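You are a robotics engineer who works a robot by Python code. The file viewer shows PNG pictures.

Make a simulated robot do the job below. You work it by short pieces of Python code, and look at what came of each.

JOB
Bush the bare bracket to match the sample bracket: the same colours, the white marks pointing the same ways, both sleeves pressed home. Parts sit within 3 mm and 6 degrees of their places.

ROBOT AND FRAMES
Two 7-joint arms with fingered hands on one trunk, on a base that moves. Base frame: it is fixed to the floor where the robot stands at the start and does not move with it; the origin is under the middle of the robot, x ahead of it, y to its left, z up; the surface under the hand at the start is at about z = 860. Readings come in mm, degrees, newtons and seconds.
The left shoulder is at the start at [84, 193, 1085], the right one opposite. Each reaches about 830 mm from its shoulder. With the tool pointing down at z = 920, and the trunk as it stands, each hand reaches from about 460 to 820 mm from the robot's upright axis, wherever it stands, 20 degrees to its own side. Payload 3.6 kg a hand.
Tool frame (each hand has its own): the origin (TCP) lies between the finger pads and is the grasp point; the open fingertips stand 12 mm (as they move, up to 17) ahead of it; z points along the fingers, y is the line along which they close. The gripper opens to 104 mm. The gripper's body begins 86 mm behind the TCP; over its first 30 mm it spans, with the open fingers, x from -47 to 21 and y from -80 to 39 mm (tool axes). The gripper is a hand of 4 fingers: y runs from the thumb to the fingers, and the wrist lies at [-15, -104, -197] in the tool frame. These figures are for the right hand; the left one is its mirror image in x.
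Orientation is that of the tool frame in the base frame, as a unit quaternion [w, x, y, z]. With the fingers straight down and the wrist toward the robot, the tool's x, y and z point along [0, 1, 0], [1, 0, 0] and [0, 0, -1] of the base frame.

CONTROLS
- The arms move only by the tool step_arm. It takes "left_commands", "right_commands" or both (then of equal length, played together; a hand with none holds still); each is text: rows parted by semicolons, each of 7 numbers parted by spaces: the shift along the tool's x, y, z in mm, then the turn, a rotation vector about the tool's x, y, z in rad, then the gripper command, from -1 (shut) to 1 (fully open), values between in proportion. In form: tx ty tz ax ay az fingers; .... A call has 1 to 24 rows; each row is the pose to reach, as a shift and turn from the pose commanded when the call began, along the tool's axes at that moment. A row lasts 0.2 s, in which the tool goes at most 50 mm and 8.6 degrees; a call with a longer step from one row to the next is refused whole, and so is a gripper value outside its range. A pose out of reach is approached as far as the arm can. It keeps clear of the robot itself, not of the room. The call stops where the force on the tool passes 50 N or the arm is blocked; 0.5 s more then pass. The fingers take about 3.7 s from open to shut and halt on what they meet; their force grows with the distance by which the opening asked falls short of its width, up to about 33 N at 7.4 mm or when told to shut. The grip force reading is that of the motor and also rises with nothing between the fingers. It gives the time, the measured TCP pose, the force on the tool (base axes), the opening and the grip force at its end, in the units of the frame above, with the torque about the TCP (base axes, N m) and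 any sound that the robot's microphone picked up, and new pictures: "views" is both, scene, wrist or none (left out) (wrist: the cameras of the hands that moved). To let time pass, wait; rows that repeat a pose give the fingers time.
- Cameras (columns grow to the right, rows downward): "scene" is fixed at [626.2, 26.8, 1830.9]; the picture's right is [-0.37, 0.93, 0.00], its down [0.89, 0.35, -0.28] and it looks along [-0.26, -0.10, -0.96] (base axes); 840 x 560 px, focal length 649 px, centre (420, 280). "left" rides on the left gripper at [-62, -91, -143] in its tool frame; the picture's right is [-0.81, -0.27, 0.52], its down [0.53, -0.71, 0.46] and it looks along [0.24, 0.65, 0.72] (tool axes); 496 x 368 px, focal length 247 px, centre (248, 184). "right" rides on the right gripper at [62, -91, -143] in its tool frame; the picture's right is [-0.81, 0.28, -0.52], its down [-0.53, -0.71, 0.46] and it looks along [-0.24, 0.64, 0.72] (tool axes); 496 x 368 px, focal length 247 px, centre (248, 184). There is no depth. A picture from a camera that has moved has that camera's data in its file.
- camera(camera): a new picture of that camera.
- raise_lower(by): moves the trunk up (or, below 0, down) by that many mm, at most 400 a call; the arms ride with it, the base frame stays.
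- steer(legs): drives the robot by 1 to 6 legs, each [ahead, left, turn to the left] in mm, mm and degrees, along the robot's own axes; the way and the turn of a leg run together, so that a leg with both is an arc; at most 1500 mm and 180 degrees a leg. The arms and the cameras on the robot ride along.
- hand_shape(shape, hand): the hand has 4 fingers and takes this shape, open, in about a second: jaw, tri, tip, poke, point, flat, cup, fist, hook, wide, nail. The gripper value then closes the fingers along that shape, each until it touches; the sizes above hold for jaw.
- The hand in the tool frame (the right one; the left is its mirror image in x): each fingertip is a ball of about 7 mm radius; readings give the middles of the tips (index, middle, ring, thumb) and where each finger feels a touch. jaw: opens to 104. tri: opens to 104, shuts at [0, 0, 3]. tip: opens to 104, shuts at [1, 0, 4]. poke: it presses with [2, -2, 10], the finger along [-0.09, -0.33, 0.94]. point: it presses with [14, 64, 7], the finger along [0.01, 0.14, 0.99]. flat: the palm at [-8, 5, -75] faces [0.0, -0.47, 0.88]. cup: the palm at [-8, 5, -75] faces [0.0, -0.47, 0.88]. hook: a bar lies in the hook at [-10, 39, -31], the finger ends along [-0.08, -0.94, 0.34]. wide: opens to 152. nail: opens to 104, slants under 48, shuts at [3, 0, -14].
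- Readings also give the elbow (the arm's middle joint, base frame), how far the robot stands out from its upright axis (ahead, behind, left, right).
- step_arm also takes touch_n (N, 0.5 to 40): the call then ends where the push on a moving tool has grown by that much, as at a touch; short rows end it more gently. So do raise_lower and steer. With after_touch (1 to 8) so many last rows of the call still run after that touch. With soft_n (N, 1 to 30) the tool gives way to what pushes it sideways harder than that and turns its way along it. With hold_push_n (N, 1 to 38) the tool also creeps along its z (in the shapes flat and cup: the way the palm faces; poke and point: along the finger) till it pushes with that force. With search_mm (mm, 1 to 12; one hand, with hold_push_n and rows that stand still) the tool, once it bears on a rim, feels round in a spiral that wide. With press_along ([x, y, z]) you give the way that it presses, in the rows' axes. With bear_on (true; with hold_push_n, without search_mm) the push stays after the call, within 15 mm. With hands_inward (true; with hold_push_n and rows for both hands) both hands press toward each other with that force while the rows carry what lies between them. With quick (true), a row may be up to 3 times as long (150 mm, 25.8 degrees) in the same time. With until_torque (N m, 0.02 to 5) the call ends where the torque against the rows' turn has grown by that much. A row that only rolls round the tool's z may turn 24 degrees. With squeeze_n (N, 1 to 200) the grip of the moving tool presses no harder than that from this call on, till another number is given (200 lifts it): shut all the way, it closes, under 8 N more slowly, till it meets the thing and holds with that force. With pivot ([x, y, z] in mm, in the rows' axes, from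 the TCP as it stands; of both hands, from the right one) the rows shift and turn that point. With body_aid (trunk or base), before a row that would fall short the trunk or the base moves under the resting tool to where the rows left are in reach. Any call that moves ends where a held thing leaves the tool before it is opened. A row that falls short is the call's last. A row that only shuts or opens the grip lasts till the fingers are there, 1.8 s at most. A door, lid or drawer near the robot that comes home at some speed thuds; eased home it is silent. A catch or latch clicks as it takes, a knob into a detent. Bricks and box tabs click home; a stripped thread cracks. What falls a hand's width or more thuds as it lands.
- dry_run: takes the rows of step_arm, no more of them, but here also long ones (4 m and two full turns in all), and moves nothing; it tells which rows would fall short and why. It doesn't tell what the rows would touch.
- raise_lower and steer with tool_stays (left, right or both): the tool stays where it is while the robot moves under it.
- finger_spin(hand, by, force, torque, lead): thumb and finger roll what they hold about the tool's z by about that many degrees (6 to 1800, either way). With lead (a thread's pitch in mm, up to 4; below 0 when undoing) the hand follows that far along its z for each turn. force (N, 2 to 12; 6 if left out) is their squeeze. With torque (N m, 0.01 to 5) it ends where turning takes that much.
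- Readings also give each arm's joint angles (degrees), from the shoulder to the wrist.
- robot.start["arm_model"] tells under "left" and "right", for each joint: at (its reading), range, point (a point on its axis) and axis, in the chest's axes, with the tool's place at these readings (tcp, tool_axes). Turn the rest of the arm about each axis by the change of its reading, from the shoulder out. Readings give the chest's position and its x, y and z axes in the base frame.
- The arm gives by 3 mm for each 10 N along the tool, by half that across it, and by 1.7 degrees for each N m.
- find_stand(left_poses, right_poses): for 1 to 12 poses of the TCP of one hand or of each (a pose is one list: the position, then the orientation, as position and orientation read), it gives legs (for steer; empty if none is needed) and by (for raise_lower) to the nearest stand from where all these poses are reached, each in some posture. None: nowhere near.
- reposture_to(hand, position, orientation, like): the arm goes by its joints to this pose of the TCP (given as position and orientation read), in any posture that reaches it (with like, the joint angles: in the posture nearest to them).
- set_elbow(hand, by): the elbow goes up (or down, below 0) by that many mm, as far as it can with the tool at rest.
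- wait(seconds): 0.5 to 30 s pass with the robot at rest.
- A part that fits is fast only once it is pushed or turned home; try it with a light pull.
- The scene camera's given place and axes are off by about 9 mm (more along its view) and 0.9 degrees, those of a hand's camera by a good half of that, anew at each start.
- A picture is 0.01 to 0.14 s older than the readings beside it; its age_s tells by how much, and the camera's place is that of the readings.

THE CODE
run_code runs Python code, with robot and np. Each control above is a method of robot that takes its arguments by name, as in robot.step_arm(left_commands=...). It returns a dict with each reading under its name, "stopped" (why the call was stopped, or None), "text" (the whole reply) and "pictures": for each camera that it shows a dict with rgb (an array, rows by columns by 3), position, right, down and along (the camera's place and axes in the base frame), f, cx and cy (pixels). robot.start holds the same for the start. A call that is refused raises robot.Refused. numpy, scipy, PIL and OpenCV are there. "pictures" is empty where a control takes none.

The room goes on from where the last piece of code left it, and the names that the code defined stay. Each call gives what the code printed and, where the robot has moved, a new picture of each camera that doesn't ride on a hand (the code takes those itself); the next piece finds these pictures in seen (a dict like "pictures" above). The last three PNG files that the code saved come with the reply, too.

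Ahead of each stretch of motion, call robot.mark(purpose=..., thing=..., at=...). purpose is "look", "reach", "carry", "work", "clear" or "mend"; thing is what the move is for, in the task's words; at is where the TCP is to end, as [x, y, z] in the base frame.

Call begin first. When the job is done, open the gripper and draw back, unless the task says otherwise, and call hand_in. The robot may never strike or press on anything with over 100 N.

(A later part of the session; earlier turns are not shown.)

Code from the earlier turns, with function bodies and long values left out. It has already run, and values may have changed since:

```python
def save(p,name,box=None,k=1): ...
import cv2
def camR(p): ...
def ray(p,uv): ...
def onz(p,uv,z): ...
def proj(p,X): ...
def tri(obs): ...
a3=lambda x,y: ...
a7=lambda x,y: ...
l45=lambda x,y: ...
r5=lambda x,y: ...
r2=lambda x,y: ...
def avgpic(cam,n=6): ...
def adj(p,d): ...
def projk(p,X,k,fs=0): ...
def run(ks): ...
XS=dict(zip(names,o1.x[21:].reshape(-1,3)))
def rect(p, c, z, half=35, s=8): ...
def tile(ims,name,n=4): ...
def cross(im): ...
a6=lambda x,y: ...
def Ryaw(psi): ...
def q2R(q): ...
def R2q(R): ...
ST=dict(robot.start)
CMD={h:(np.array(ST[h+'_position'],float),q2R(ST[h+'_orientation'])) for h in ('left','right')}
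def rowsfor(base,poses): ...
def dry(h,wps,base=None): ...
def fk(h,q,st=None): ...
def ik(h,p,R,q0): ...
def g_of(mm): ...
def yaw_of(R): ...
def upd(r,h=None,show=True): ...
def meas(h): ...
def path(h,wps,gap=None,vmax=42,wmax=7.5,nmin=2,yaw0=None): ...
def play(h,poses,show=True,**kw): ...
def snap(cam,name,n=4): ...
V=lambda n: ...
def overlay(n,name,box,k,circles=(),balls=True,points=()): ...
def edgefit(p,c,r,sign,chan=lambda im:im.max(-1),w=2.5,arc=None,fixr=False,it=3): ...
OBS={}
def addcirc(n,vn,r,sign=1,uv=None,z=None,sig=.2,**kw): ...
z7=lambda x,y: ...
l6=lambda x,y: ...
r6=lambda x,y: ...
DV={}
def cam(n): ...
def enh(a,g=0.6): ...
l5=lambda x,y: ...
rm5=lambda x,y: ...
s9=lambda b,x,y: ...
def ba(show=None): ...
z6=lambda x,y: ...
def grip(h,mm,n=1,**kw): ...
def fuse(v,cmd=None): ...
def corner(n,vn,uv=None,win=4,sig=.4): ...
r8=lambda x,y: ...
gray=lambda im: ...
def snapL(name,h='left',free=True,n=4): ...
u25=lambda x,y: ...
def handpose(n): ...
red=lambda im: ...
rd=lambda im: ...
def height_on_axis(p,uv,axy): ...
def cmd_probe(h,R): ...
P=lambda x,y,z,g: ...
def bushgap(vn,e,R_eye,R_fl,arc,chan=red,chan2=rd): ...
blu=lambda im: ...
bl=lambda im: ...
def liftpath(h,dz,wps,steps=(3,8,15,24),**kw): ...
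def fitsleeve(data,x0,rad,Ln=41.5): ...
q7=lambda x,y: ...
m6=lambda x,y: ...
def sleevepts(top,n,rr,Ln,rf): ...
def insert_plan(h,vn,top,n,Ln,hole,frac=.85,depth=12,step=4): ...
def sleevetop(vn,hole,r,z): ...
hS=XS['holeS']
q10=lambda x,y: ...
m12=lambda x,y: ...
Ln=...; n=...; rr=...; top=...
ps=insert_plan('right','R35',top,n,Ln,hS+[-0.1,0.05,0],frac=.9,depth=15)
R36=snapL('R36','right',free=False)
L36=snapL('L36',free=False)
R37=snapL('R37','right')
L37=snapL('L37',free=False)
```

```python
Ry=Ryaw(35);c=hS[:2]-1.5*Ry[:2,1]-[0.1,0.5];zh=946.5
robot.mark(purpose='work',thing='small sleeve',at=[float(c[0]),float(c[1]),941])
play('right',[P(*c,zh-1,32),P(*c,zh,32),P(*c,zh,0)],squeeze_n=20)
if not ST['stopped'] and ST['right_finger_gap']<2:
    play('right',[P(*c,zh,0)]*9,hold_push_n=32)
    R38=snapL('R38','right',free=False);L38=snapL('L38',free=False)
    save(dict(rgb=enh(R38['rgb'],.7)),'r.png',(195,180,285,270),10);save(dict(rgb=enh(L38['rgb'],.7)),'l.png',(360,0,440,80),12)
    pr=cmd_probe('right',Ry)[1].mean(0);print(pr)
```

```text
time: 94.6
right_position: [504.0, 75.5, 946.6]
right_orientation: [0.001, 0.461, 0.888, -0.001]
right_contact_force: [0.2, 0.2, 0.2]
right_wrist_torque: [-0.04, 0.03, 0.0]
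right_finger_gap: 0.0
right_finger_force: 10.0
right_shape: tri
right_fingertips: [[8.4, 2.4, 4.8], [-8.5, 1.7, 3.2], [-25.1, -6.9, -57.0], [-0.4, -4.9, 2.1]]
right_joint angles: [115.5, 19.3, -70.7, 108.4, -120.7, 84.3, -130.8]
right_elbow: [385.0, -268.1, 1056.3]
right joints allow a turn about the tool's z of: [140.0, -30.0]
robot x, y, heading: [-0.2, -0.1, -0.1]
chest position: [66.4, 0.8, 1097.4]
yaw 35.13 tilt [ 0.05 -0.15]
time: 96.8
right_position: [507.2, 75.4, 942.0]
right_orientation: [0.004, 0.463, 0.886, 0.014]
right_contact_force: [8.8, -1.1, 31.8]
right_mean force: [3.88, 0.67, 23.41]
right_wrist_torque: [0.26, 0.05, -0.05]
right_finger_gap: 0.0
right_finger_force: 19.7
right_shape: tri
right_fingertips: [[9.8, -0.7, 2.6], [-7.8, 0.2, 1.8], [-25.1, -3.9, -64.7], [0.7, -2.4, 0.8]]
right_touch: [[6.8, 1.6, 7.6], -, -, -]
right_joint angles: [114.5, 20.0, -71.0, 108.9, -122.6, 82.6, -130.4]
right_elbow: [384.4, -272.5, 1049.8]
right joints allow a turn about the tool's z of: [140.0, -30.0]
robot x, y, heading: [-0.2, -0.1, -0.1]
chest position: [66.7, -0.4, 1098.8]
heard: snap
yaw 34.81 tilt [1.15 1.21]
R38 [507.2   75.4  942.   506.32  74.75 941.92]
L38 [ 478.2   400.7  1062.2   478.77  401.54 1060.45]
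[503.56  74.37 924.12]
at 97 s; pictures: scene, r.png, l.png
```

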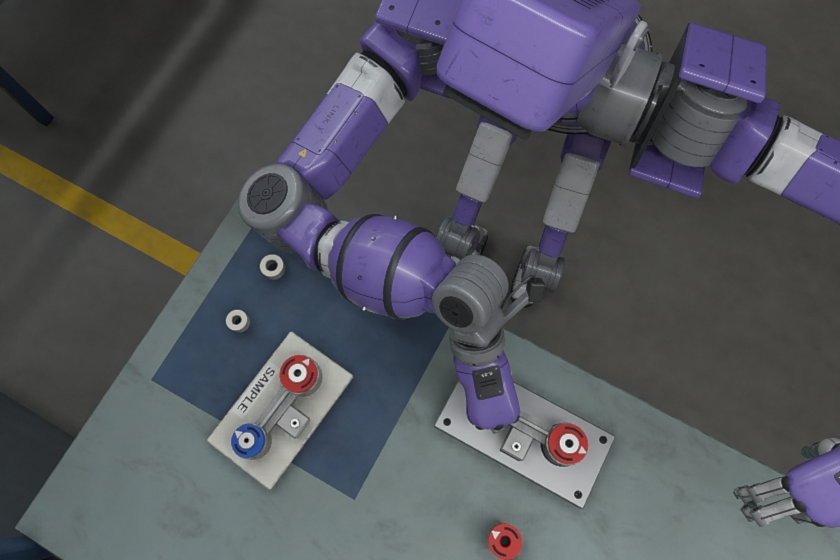

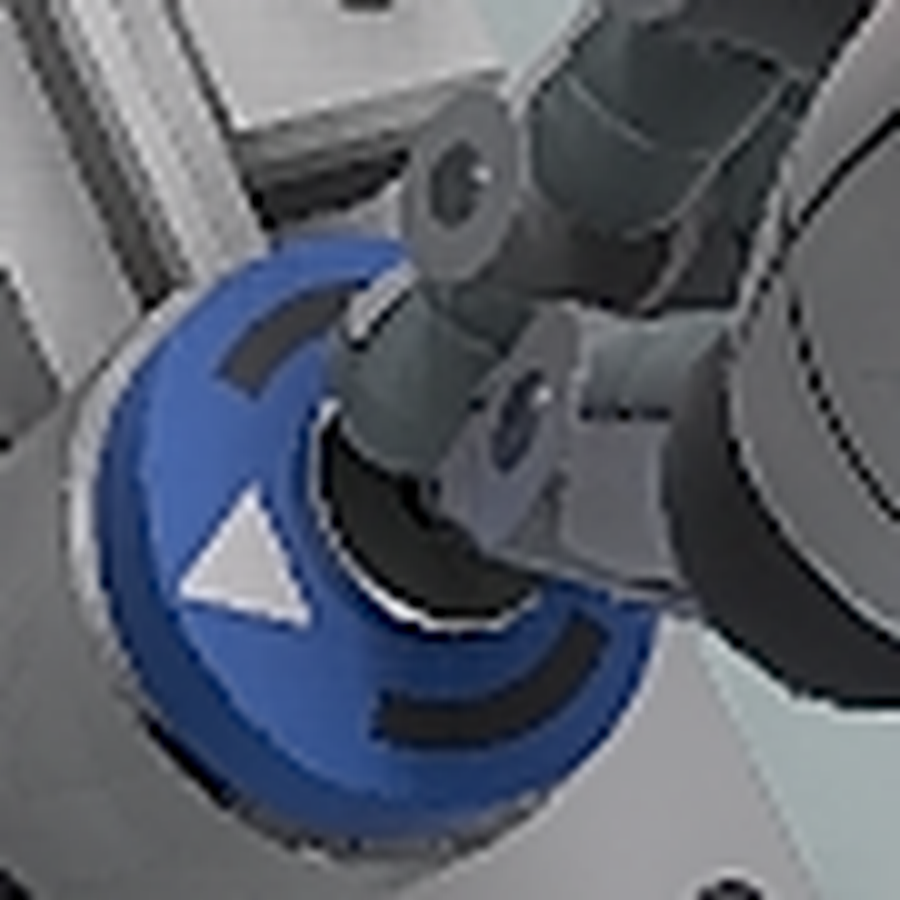

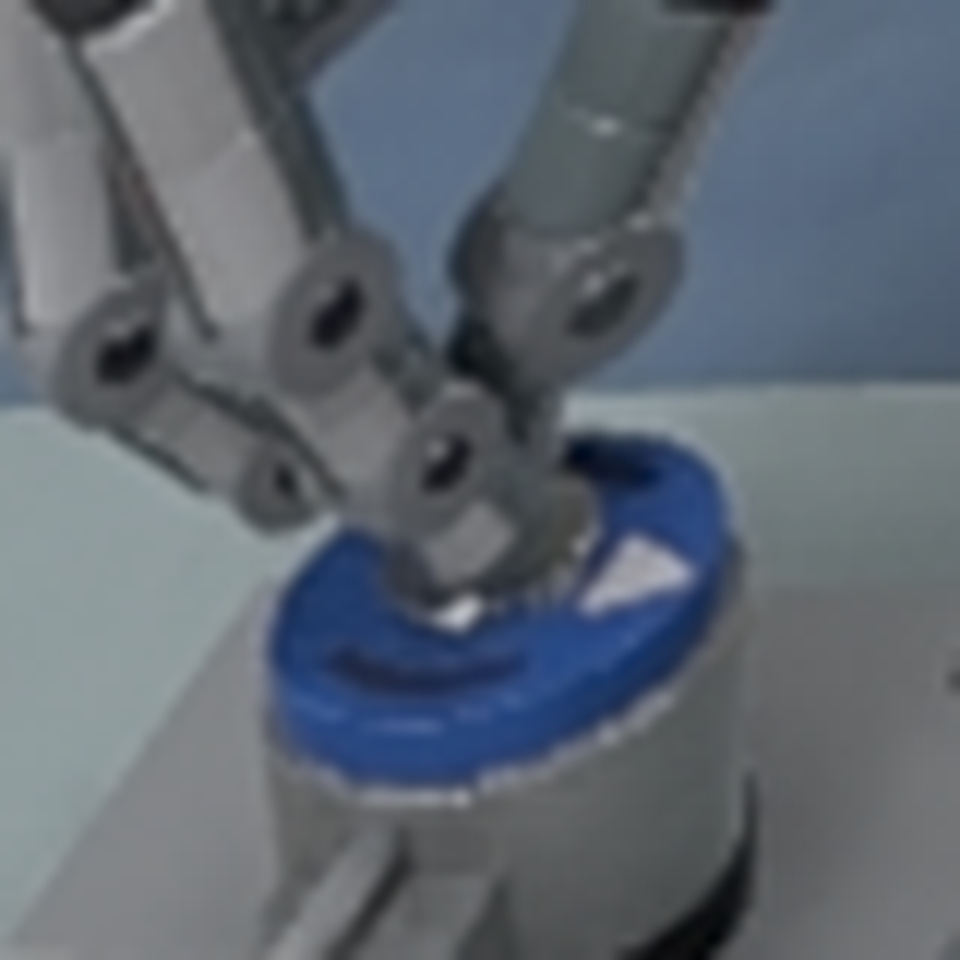

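```python
CMD['right']=(np.array([c[0],c[1],924.0]),Ry)
ps=liftpath('right',1030,[(440,-150,1090,15)],steps=(10,24),gap=104)
d=robot.dry_run(right_commands=rowsfor(CMD['right'],ps));print(len(ps),d['text'])
robot.mark(purpose='clear',thing='small sleeve',at=[440,-150,1090])
play('right',ps)
R39=snapL('R39','right');L39=snapL('L39',free=False);S39=snap('scene','S39',8)
for vn in ('L39',):
    for n_ in ('screw2','screw3','screw4'): addcirc(n_,vn,5.6,1,chan=gray,sig=.3)
    addcirc('smallred',vn,7,1,sig=.25);addcirc('bolt',vn,2.9,1,chan=gray,w=1.5,sig=.4)
ba(['holeB','holeS','sred','sblue','bolt','sbolt'])
sleevetop('L39',XS['holeB'],5.5,930.5);sleevetop('L39',XS['holeS'],3.5,930.5)
print('sample sleeve top over its bolt',XS['sred'][2]-XS['sbolt'][2],'-> expected',XS['bolt'][2]+XS['sred'][2]-XS['sbolt'][2])
def along(p,a,b,z,s=6):
    u=(b-a)[:2]/np.linalg.norm((b-a)[:2]);w=np.array([-u[1],u[0]]);m=(a+b)[:2]/2
    U,W=np.meshgrid((np.arange(200*s)+.5)/s-100,60-(np.arange(100*s)+.5)/s)
    X=np.dstack([m[0]+U*u[0]+W*w[0],m[1]+U*u[1]+W*w[1],U*0+z]);uv=(proj(p,X)-.5).astype(np.float32)
    im=np.clip(cv2.remap(np.asarray(p['rgb'],np.float32),uv[...,0],uv[...,1],cv2.INTER_CUBIC),0,255)
    im[60*s]=(0,255,0);im[:,int((100-57.4)*s)]=(0,255,0);im[:,int((100+57.4)*s)]=(0,255,0);return im
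tile([along(cam('S39'),XS['sred'],XS['sblue'],912),along(cam('S39'),XS['holeB'],XS['holeS'],926.3)],'a.png',1)
save(L39,'l.png',(290,20,470,190),6);save(R39,'r.png',k=2.5)
```

```text
11 every row is in reach
right fingertips at the last pose, as now bent (base frame): [[437.0, -141.0, 1088.0], [443.0, -158.0, 1088.0], [443.0, -176.0, 1155.0], [438.0, -150.0, 1089.0]]
time: 99.4
right_position: [437.6, -151.0, 1090.8]
right_orientation: [0.0, 0.609, 0.793, 0.002]
right_contact_force: [0.0, 0.0, -1.1]
right_wrist_torque: [0.0, 0.02, 0.0]
right_finger_gap: 99.3
right_finger_force: 0.2
right_shape: tri
right_fingertips: [[9.1, 58.9, 2.8], [-8.1, 60.3, 4.2], [-24.9, -6.1, -56.2], [-0.5, -59.9, 1.9]]
right_joint angles: [130.0, 53.4, -53.0, 126.0, -93.3, 101.6, -125.1]
right_elbow: [285.2, -428.6, 1127.9]
right joints allow a turn about the tool's z of: [80.0, -40.0]
robot x, y, heading: [-0.2, -0.1, -0.1]
chest position: [67.9, 0.1, 1098.6]
yaw 14.95 tilt [0.14 0.18]
R39 [ 437.6  -151.   1090.8   435.5  -150.77 1090.74  440.   -150.   1090.  ]
L39 [ 481.    400.7  1061.7   481.18  401.94 1060.92]
screw2 L39 [489.51 244.8  874.69] r 5.75 e 0.10 f 1.00 moved px [-0.75  0.21]
screw3 L39 [574.65 234.23 874.66] r 5.93 e 0.19 f 1.00 moved px [-0.5   0.21]
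screw4 L39 [463.91  36.45 874.55] r 6.06 e 0.19 f 1.00 moved px [-0.79  0.41]
smallred L39 [670.47 156.39 898.07] r 6.59 e 0.11 f 1.00 moved px [-0.55  0.24]
bolt L39 [547.62 127.88 909.89] r 3.05 e 0.21 f 1.00 moved px [-0.65  0.32]
chi2 129.1381534383744 dof 303
S [  0.87  -4.87 -13.15   0.26  -0.82  -0.03] [0.88 1.87 0.9  0.11 0.06 0.04]
L [-2.71  1.21  2.22 -0.36  0.62  0.12] [0.4  0.38 0.53 0.06 0.07 0.06]
R [ 0.56  3.95 -3.49 -0.35 -0.03  0.41] [0.45 0.41 0.62 0.07 0.09 0.07]
bolt [546.95 127.24 909.84] [0.37 0.27 0.69]
holeB [518.3  190.06 926.18] [0.34 0.27 0.58]
holeS [504.39  76.19 926.19] [0.33 0.28 0.6 ]
sblue [ 678.36 -225.04  916.36] [0.47 0.35 0.69]
sbolt [ 632.41 -177.29  895.22] [0.5  0.49 1.01]
sred [ 566.57 -198.83  916.22] [0.43 0.28 0.67]
L39 sleeve top (np.float64(931.1821748238871), array([0.17, 0.12])) r 5.426166780514784
L39 sleeve top (np.float64(931.016228871852), array([-0.32, -0.13])) r 3.7070006221313507
sample sleeve top over its bolt 21.003550842742584 -> expected 930.8465470215903
at 99 s; pictures: scene, a.png, l.png, r.png
```

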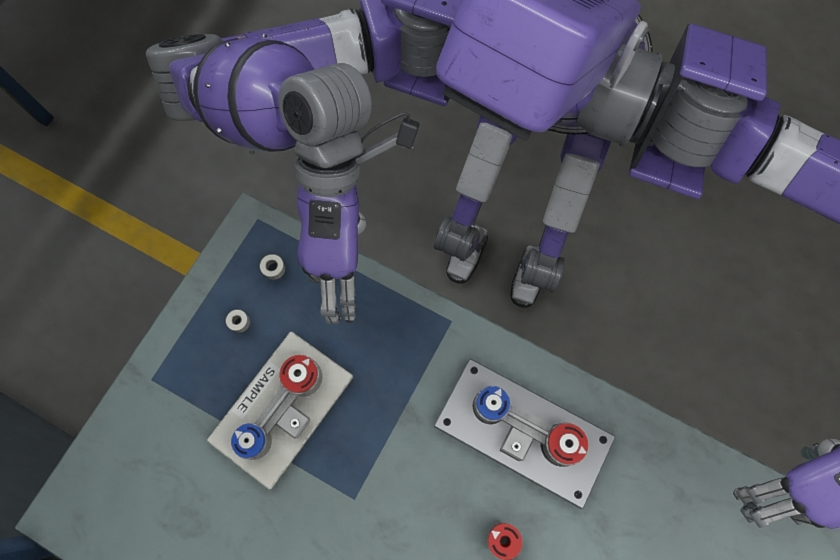

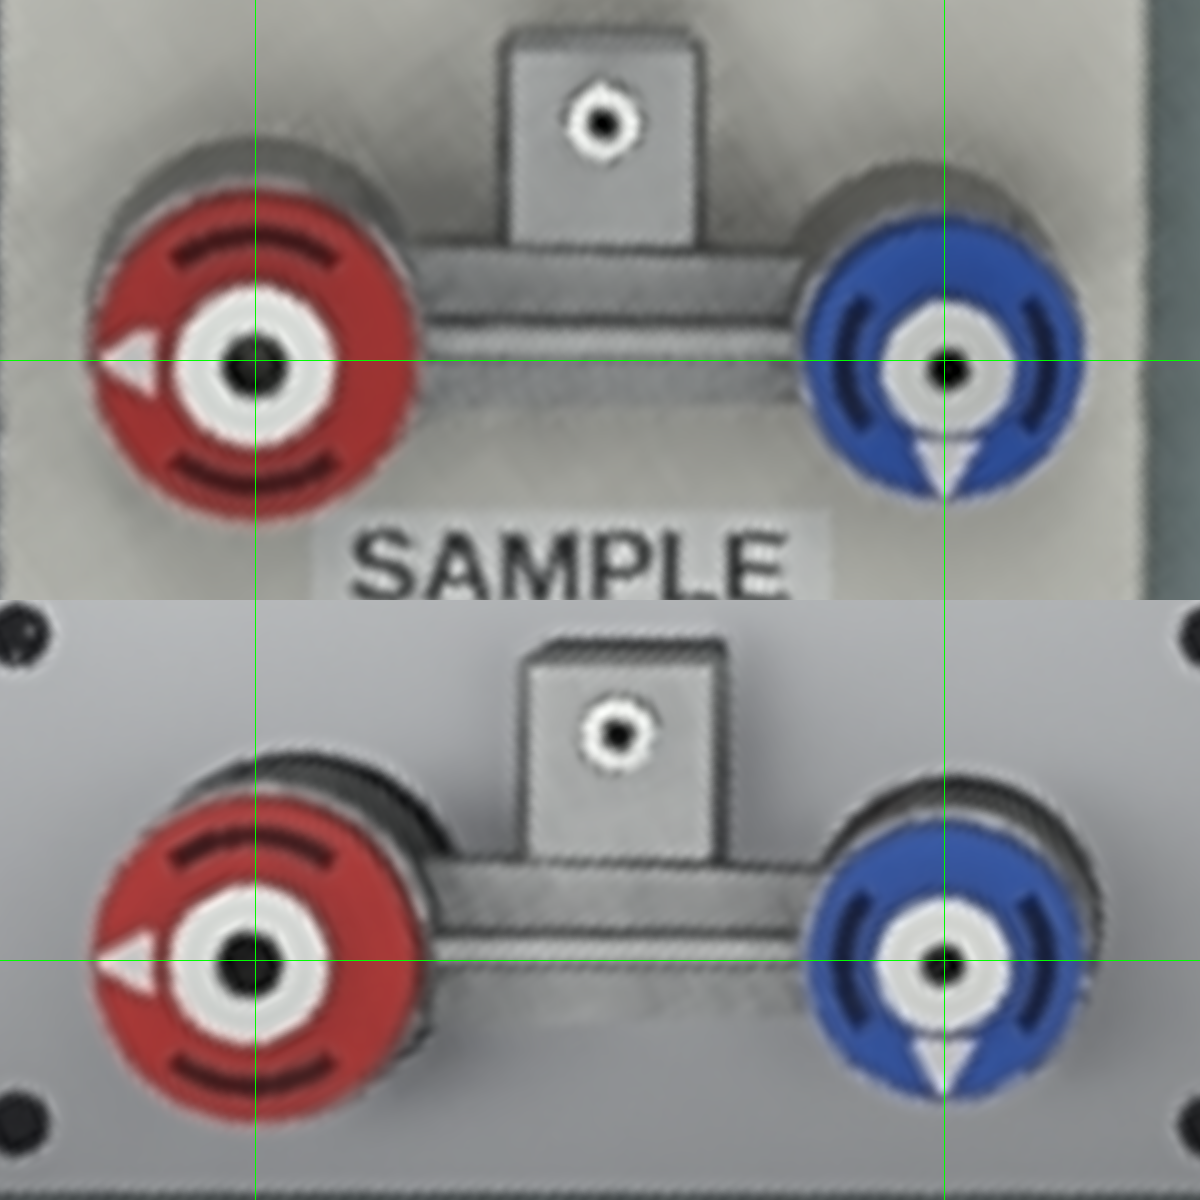

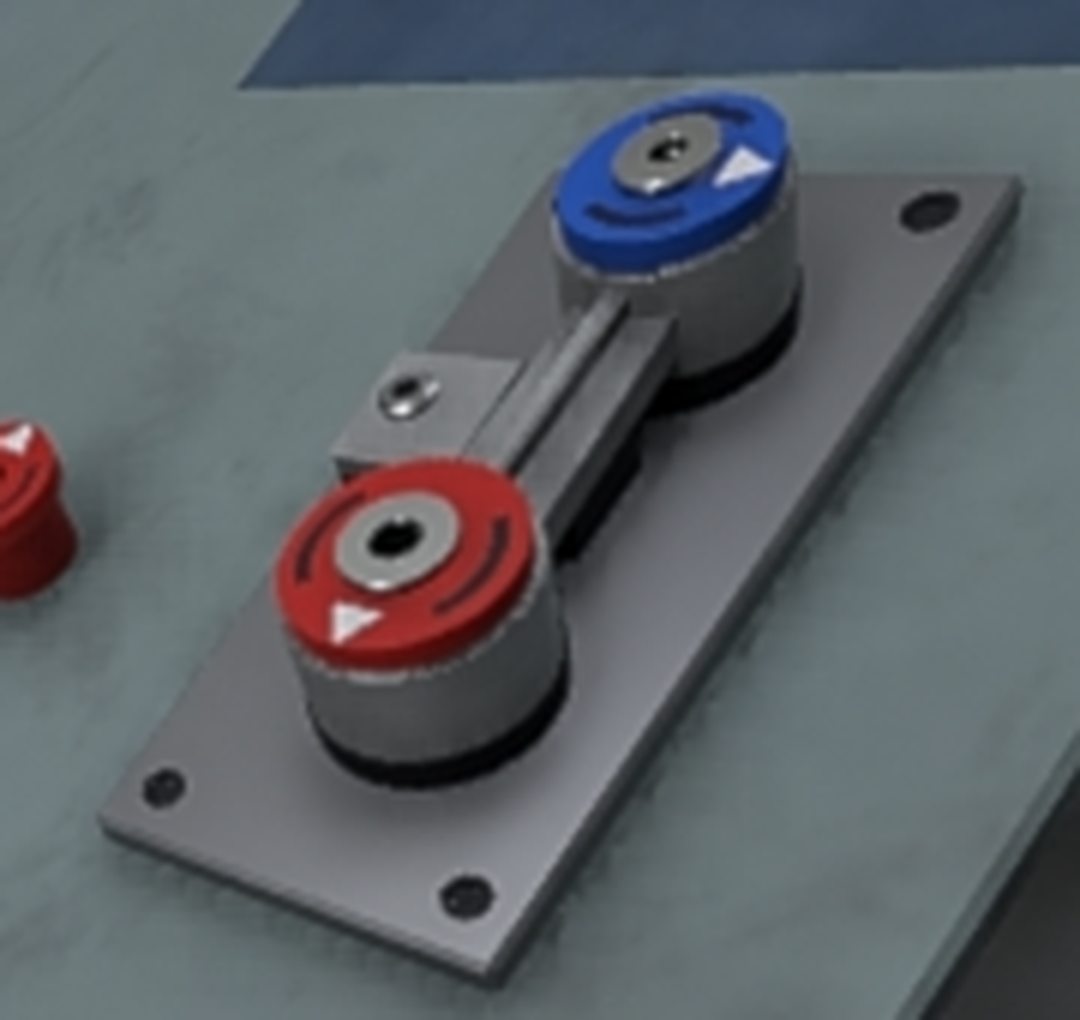

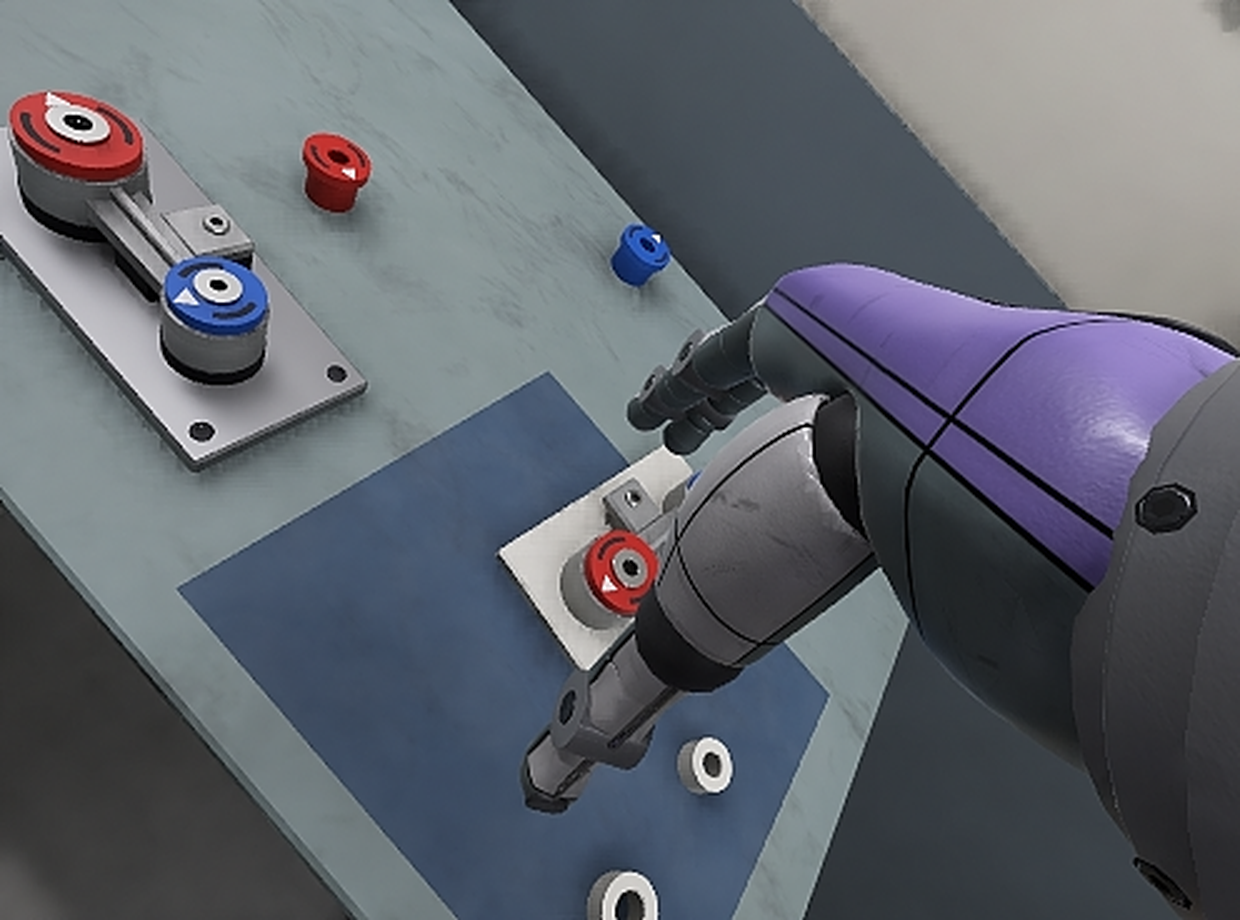

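Request:
hand_in()

```text
Handed in.
```

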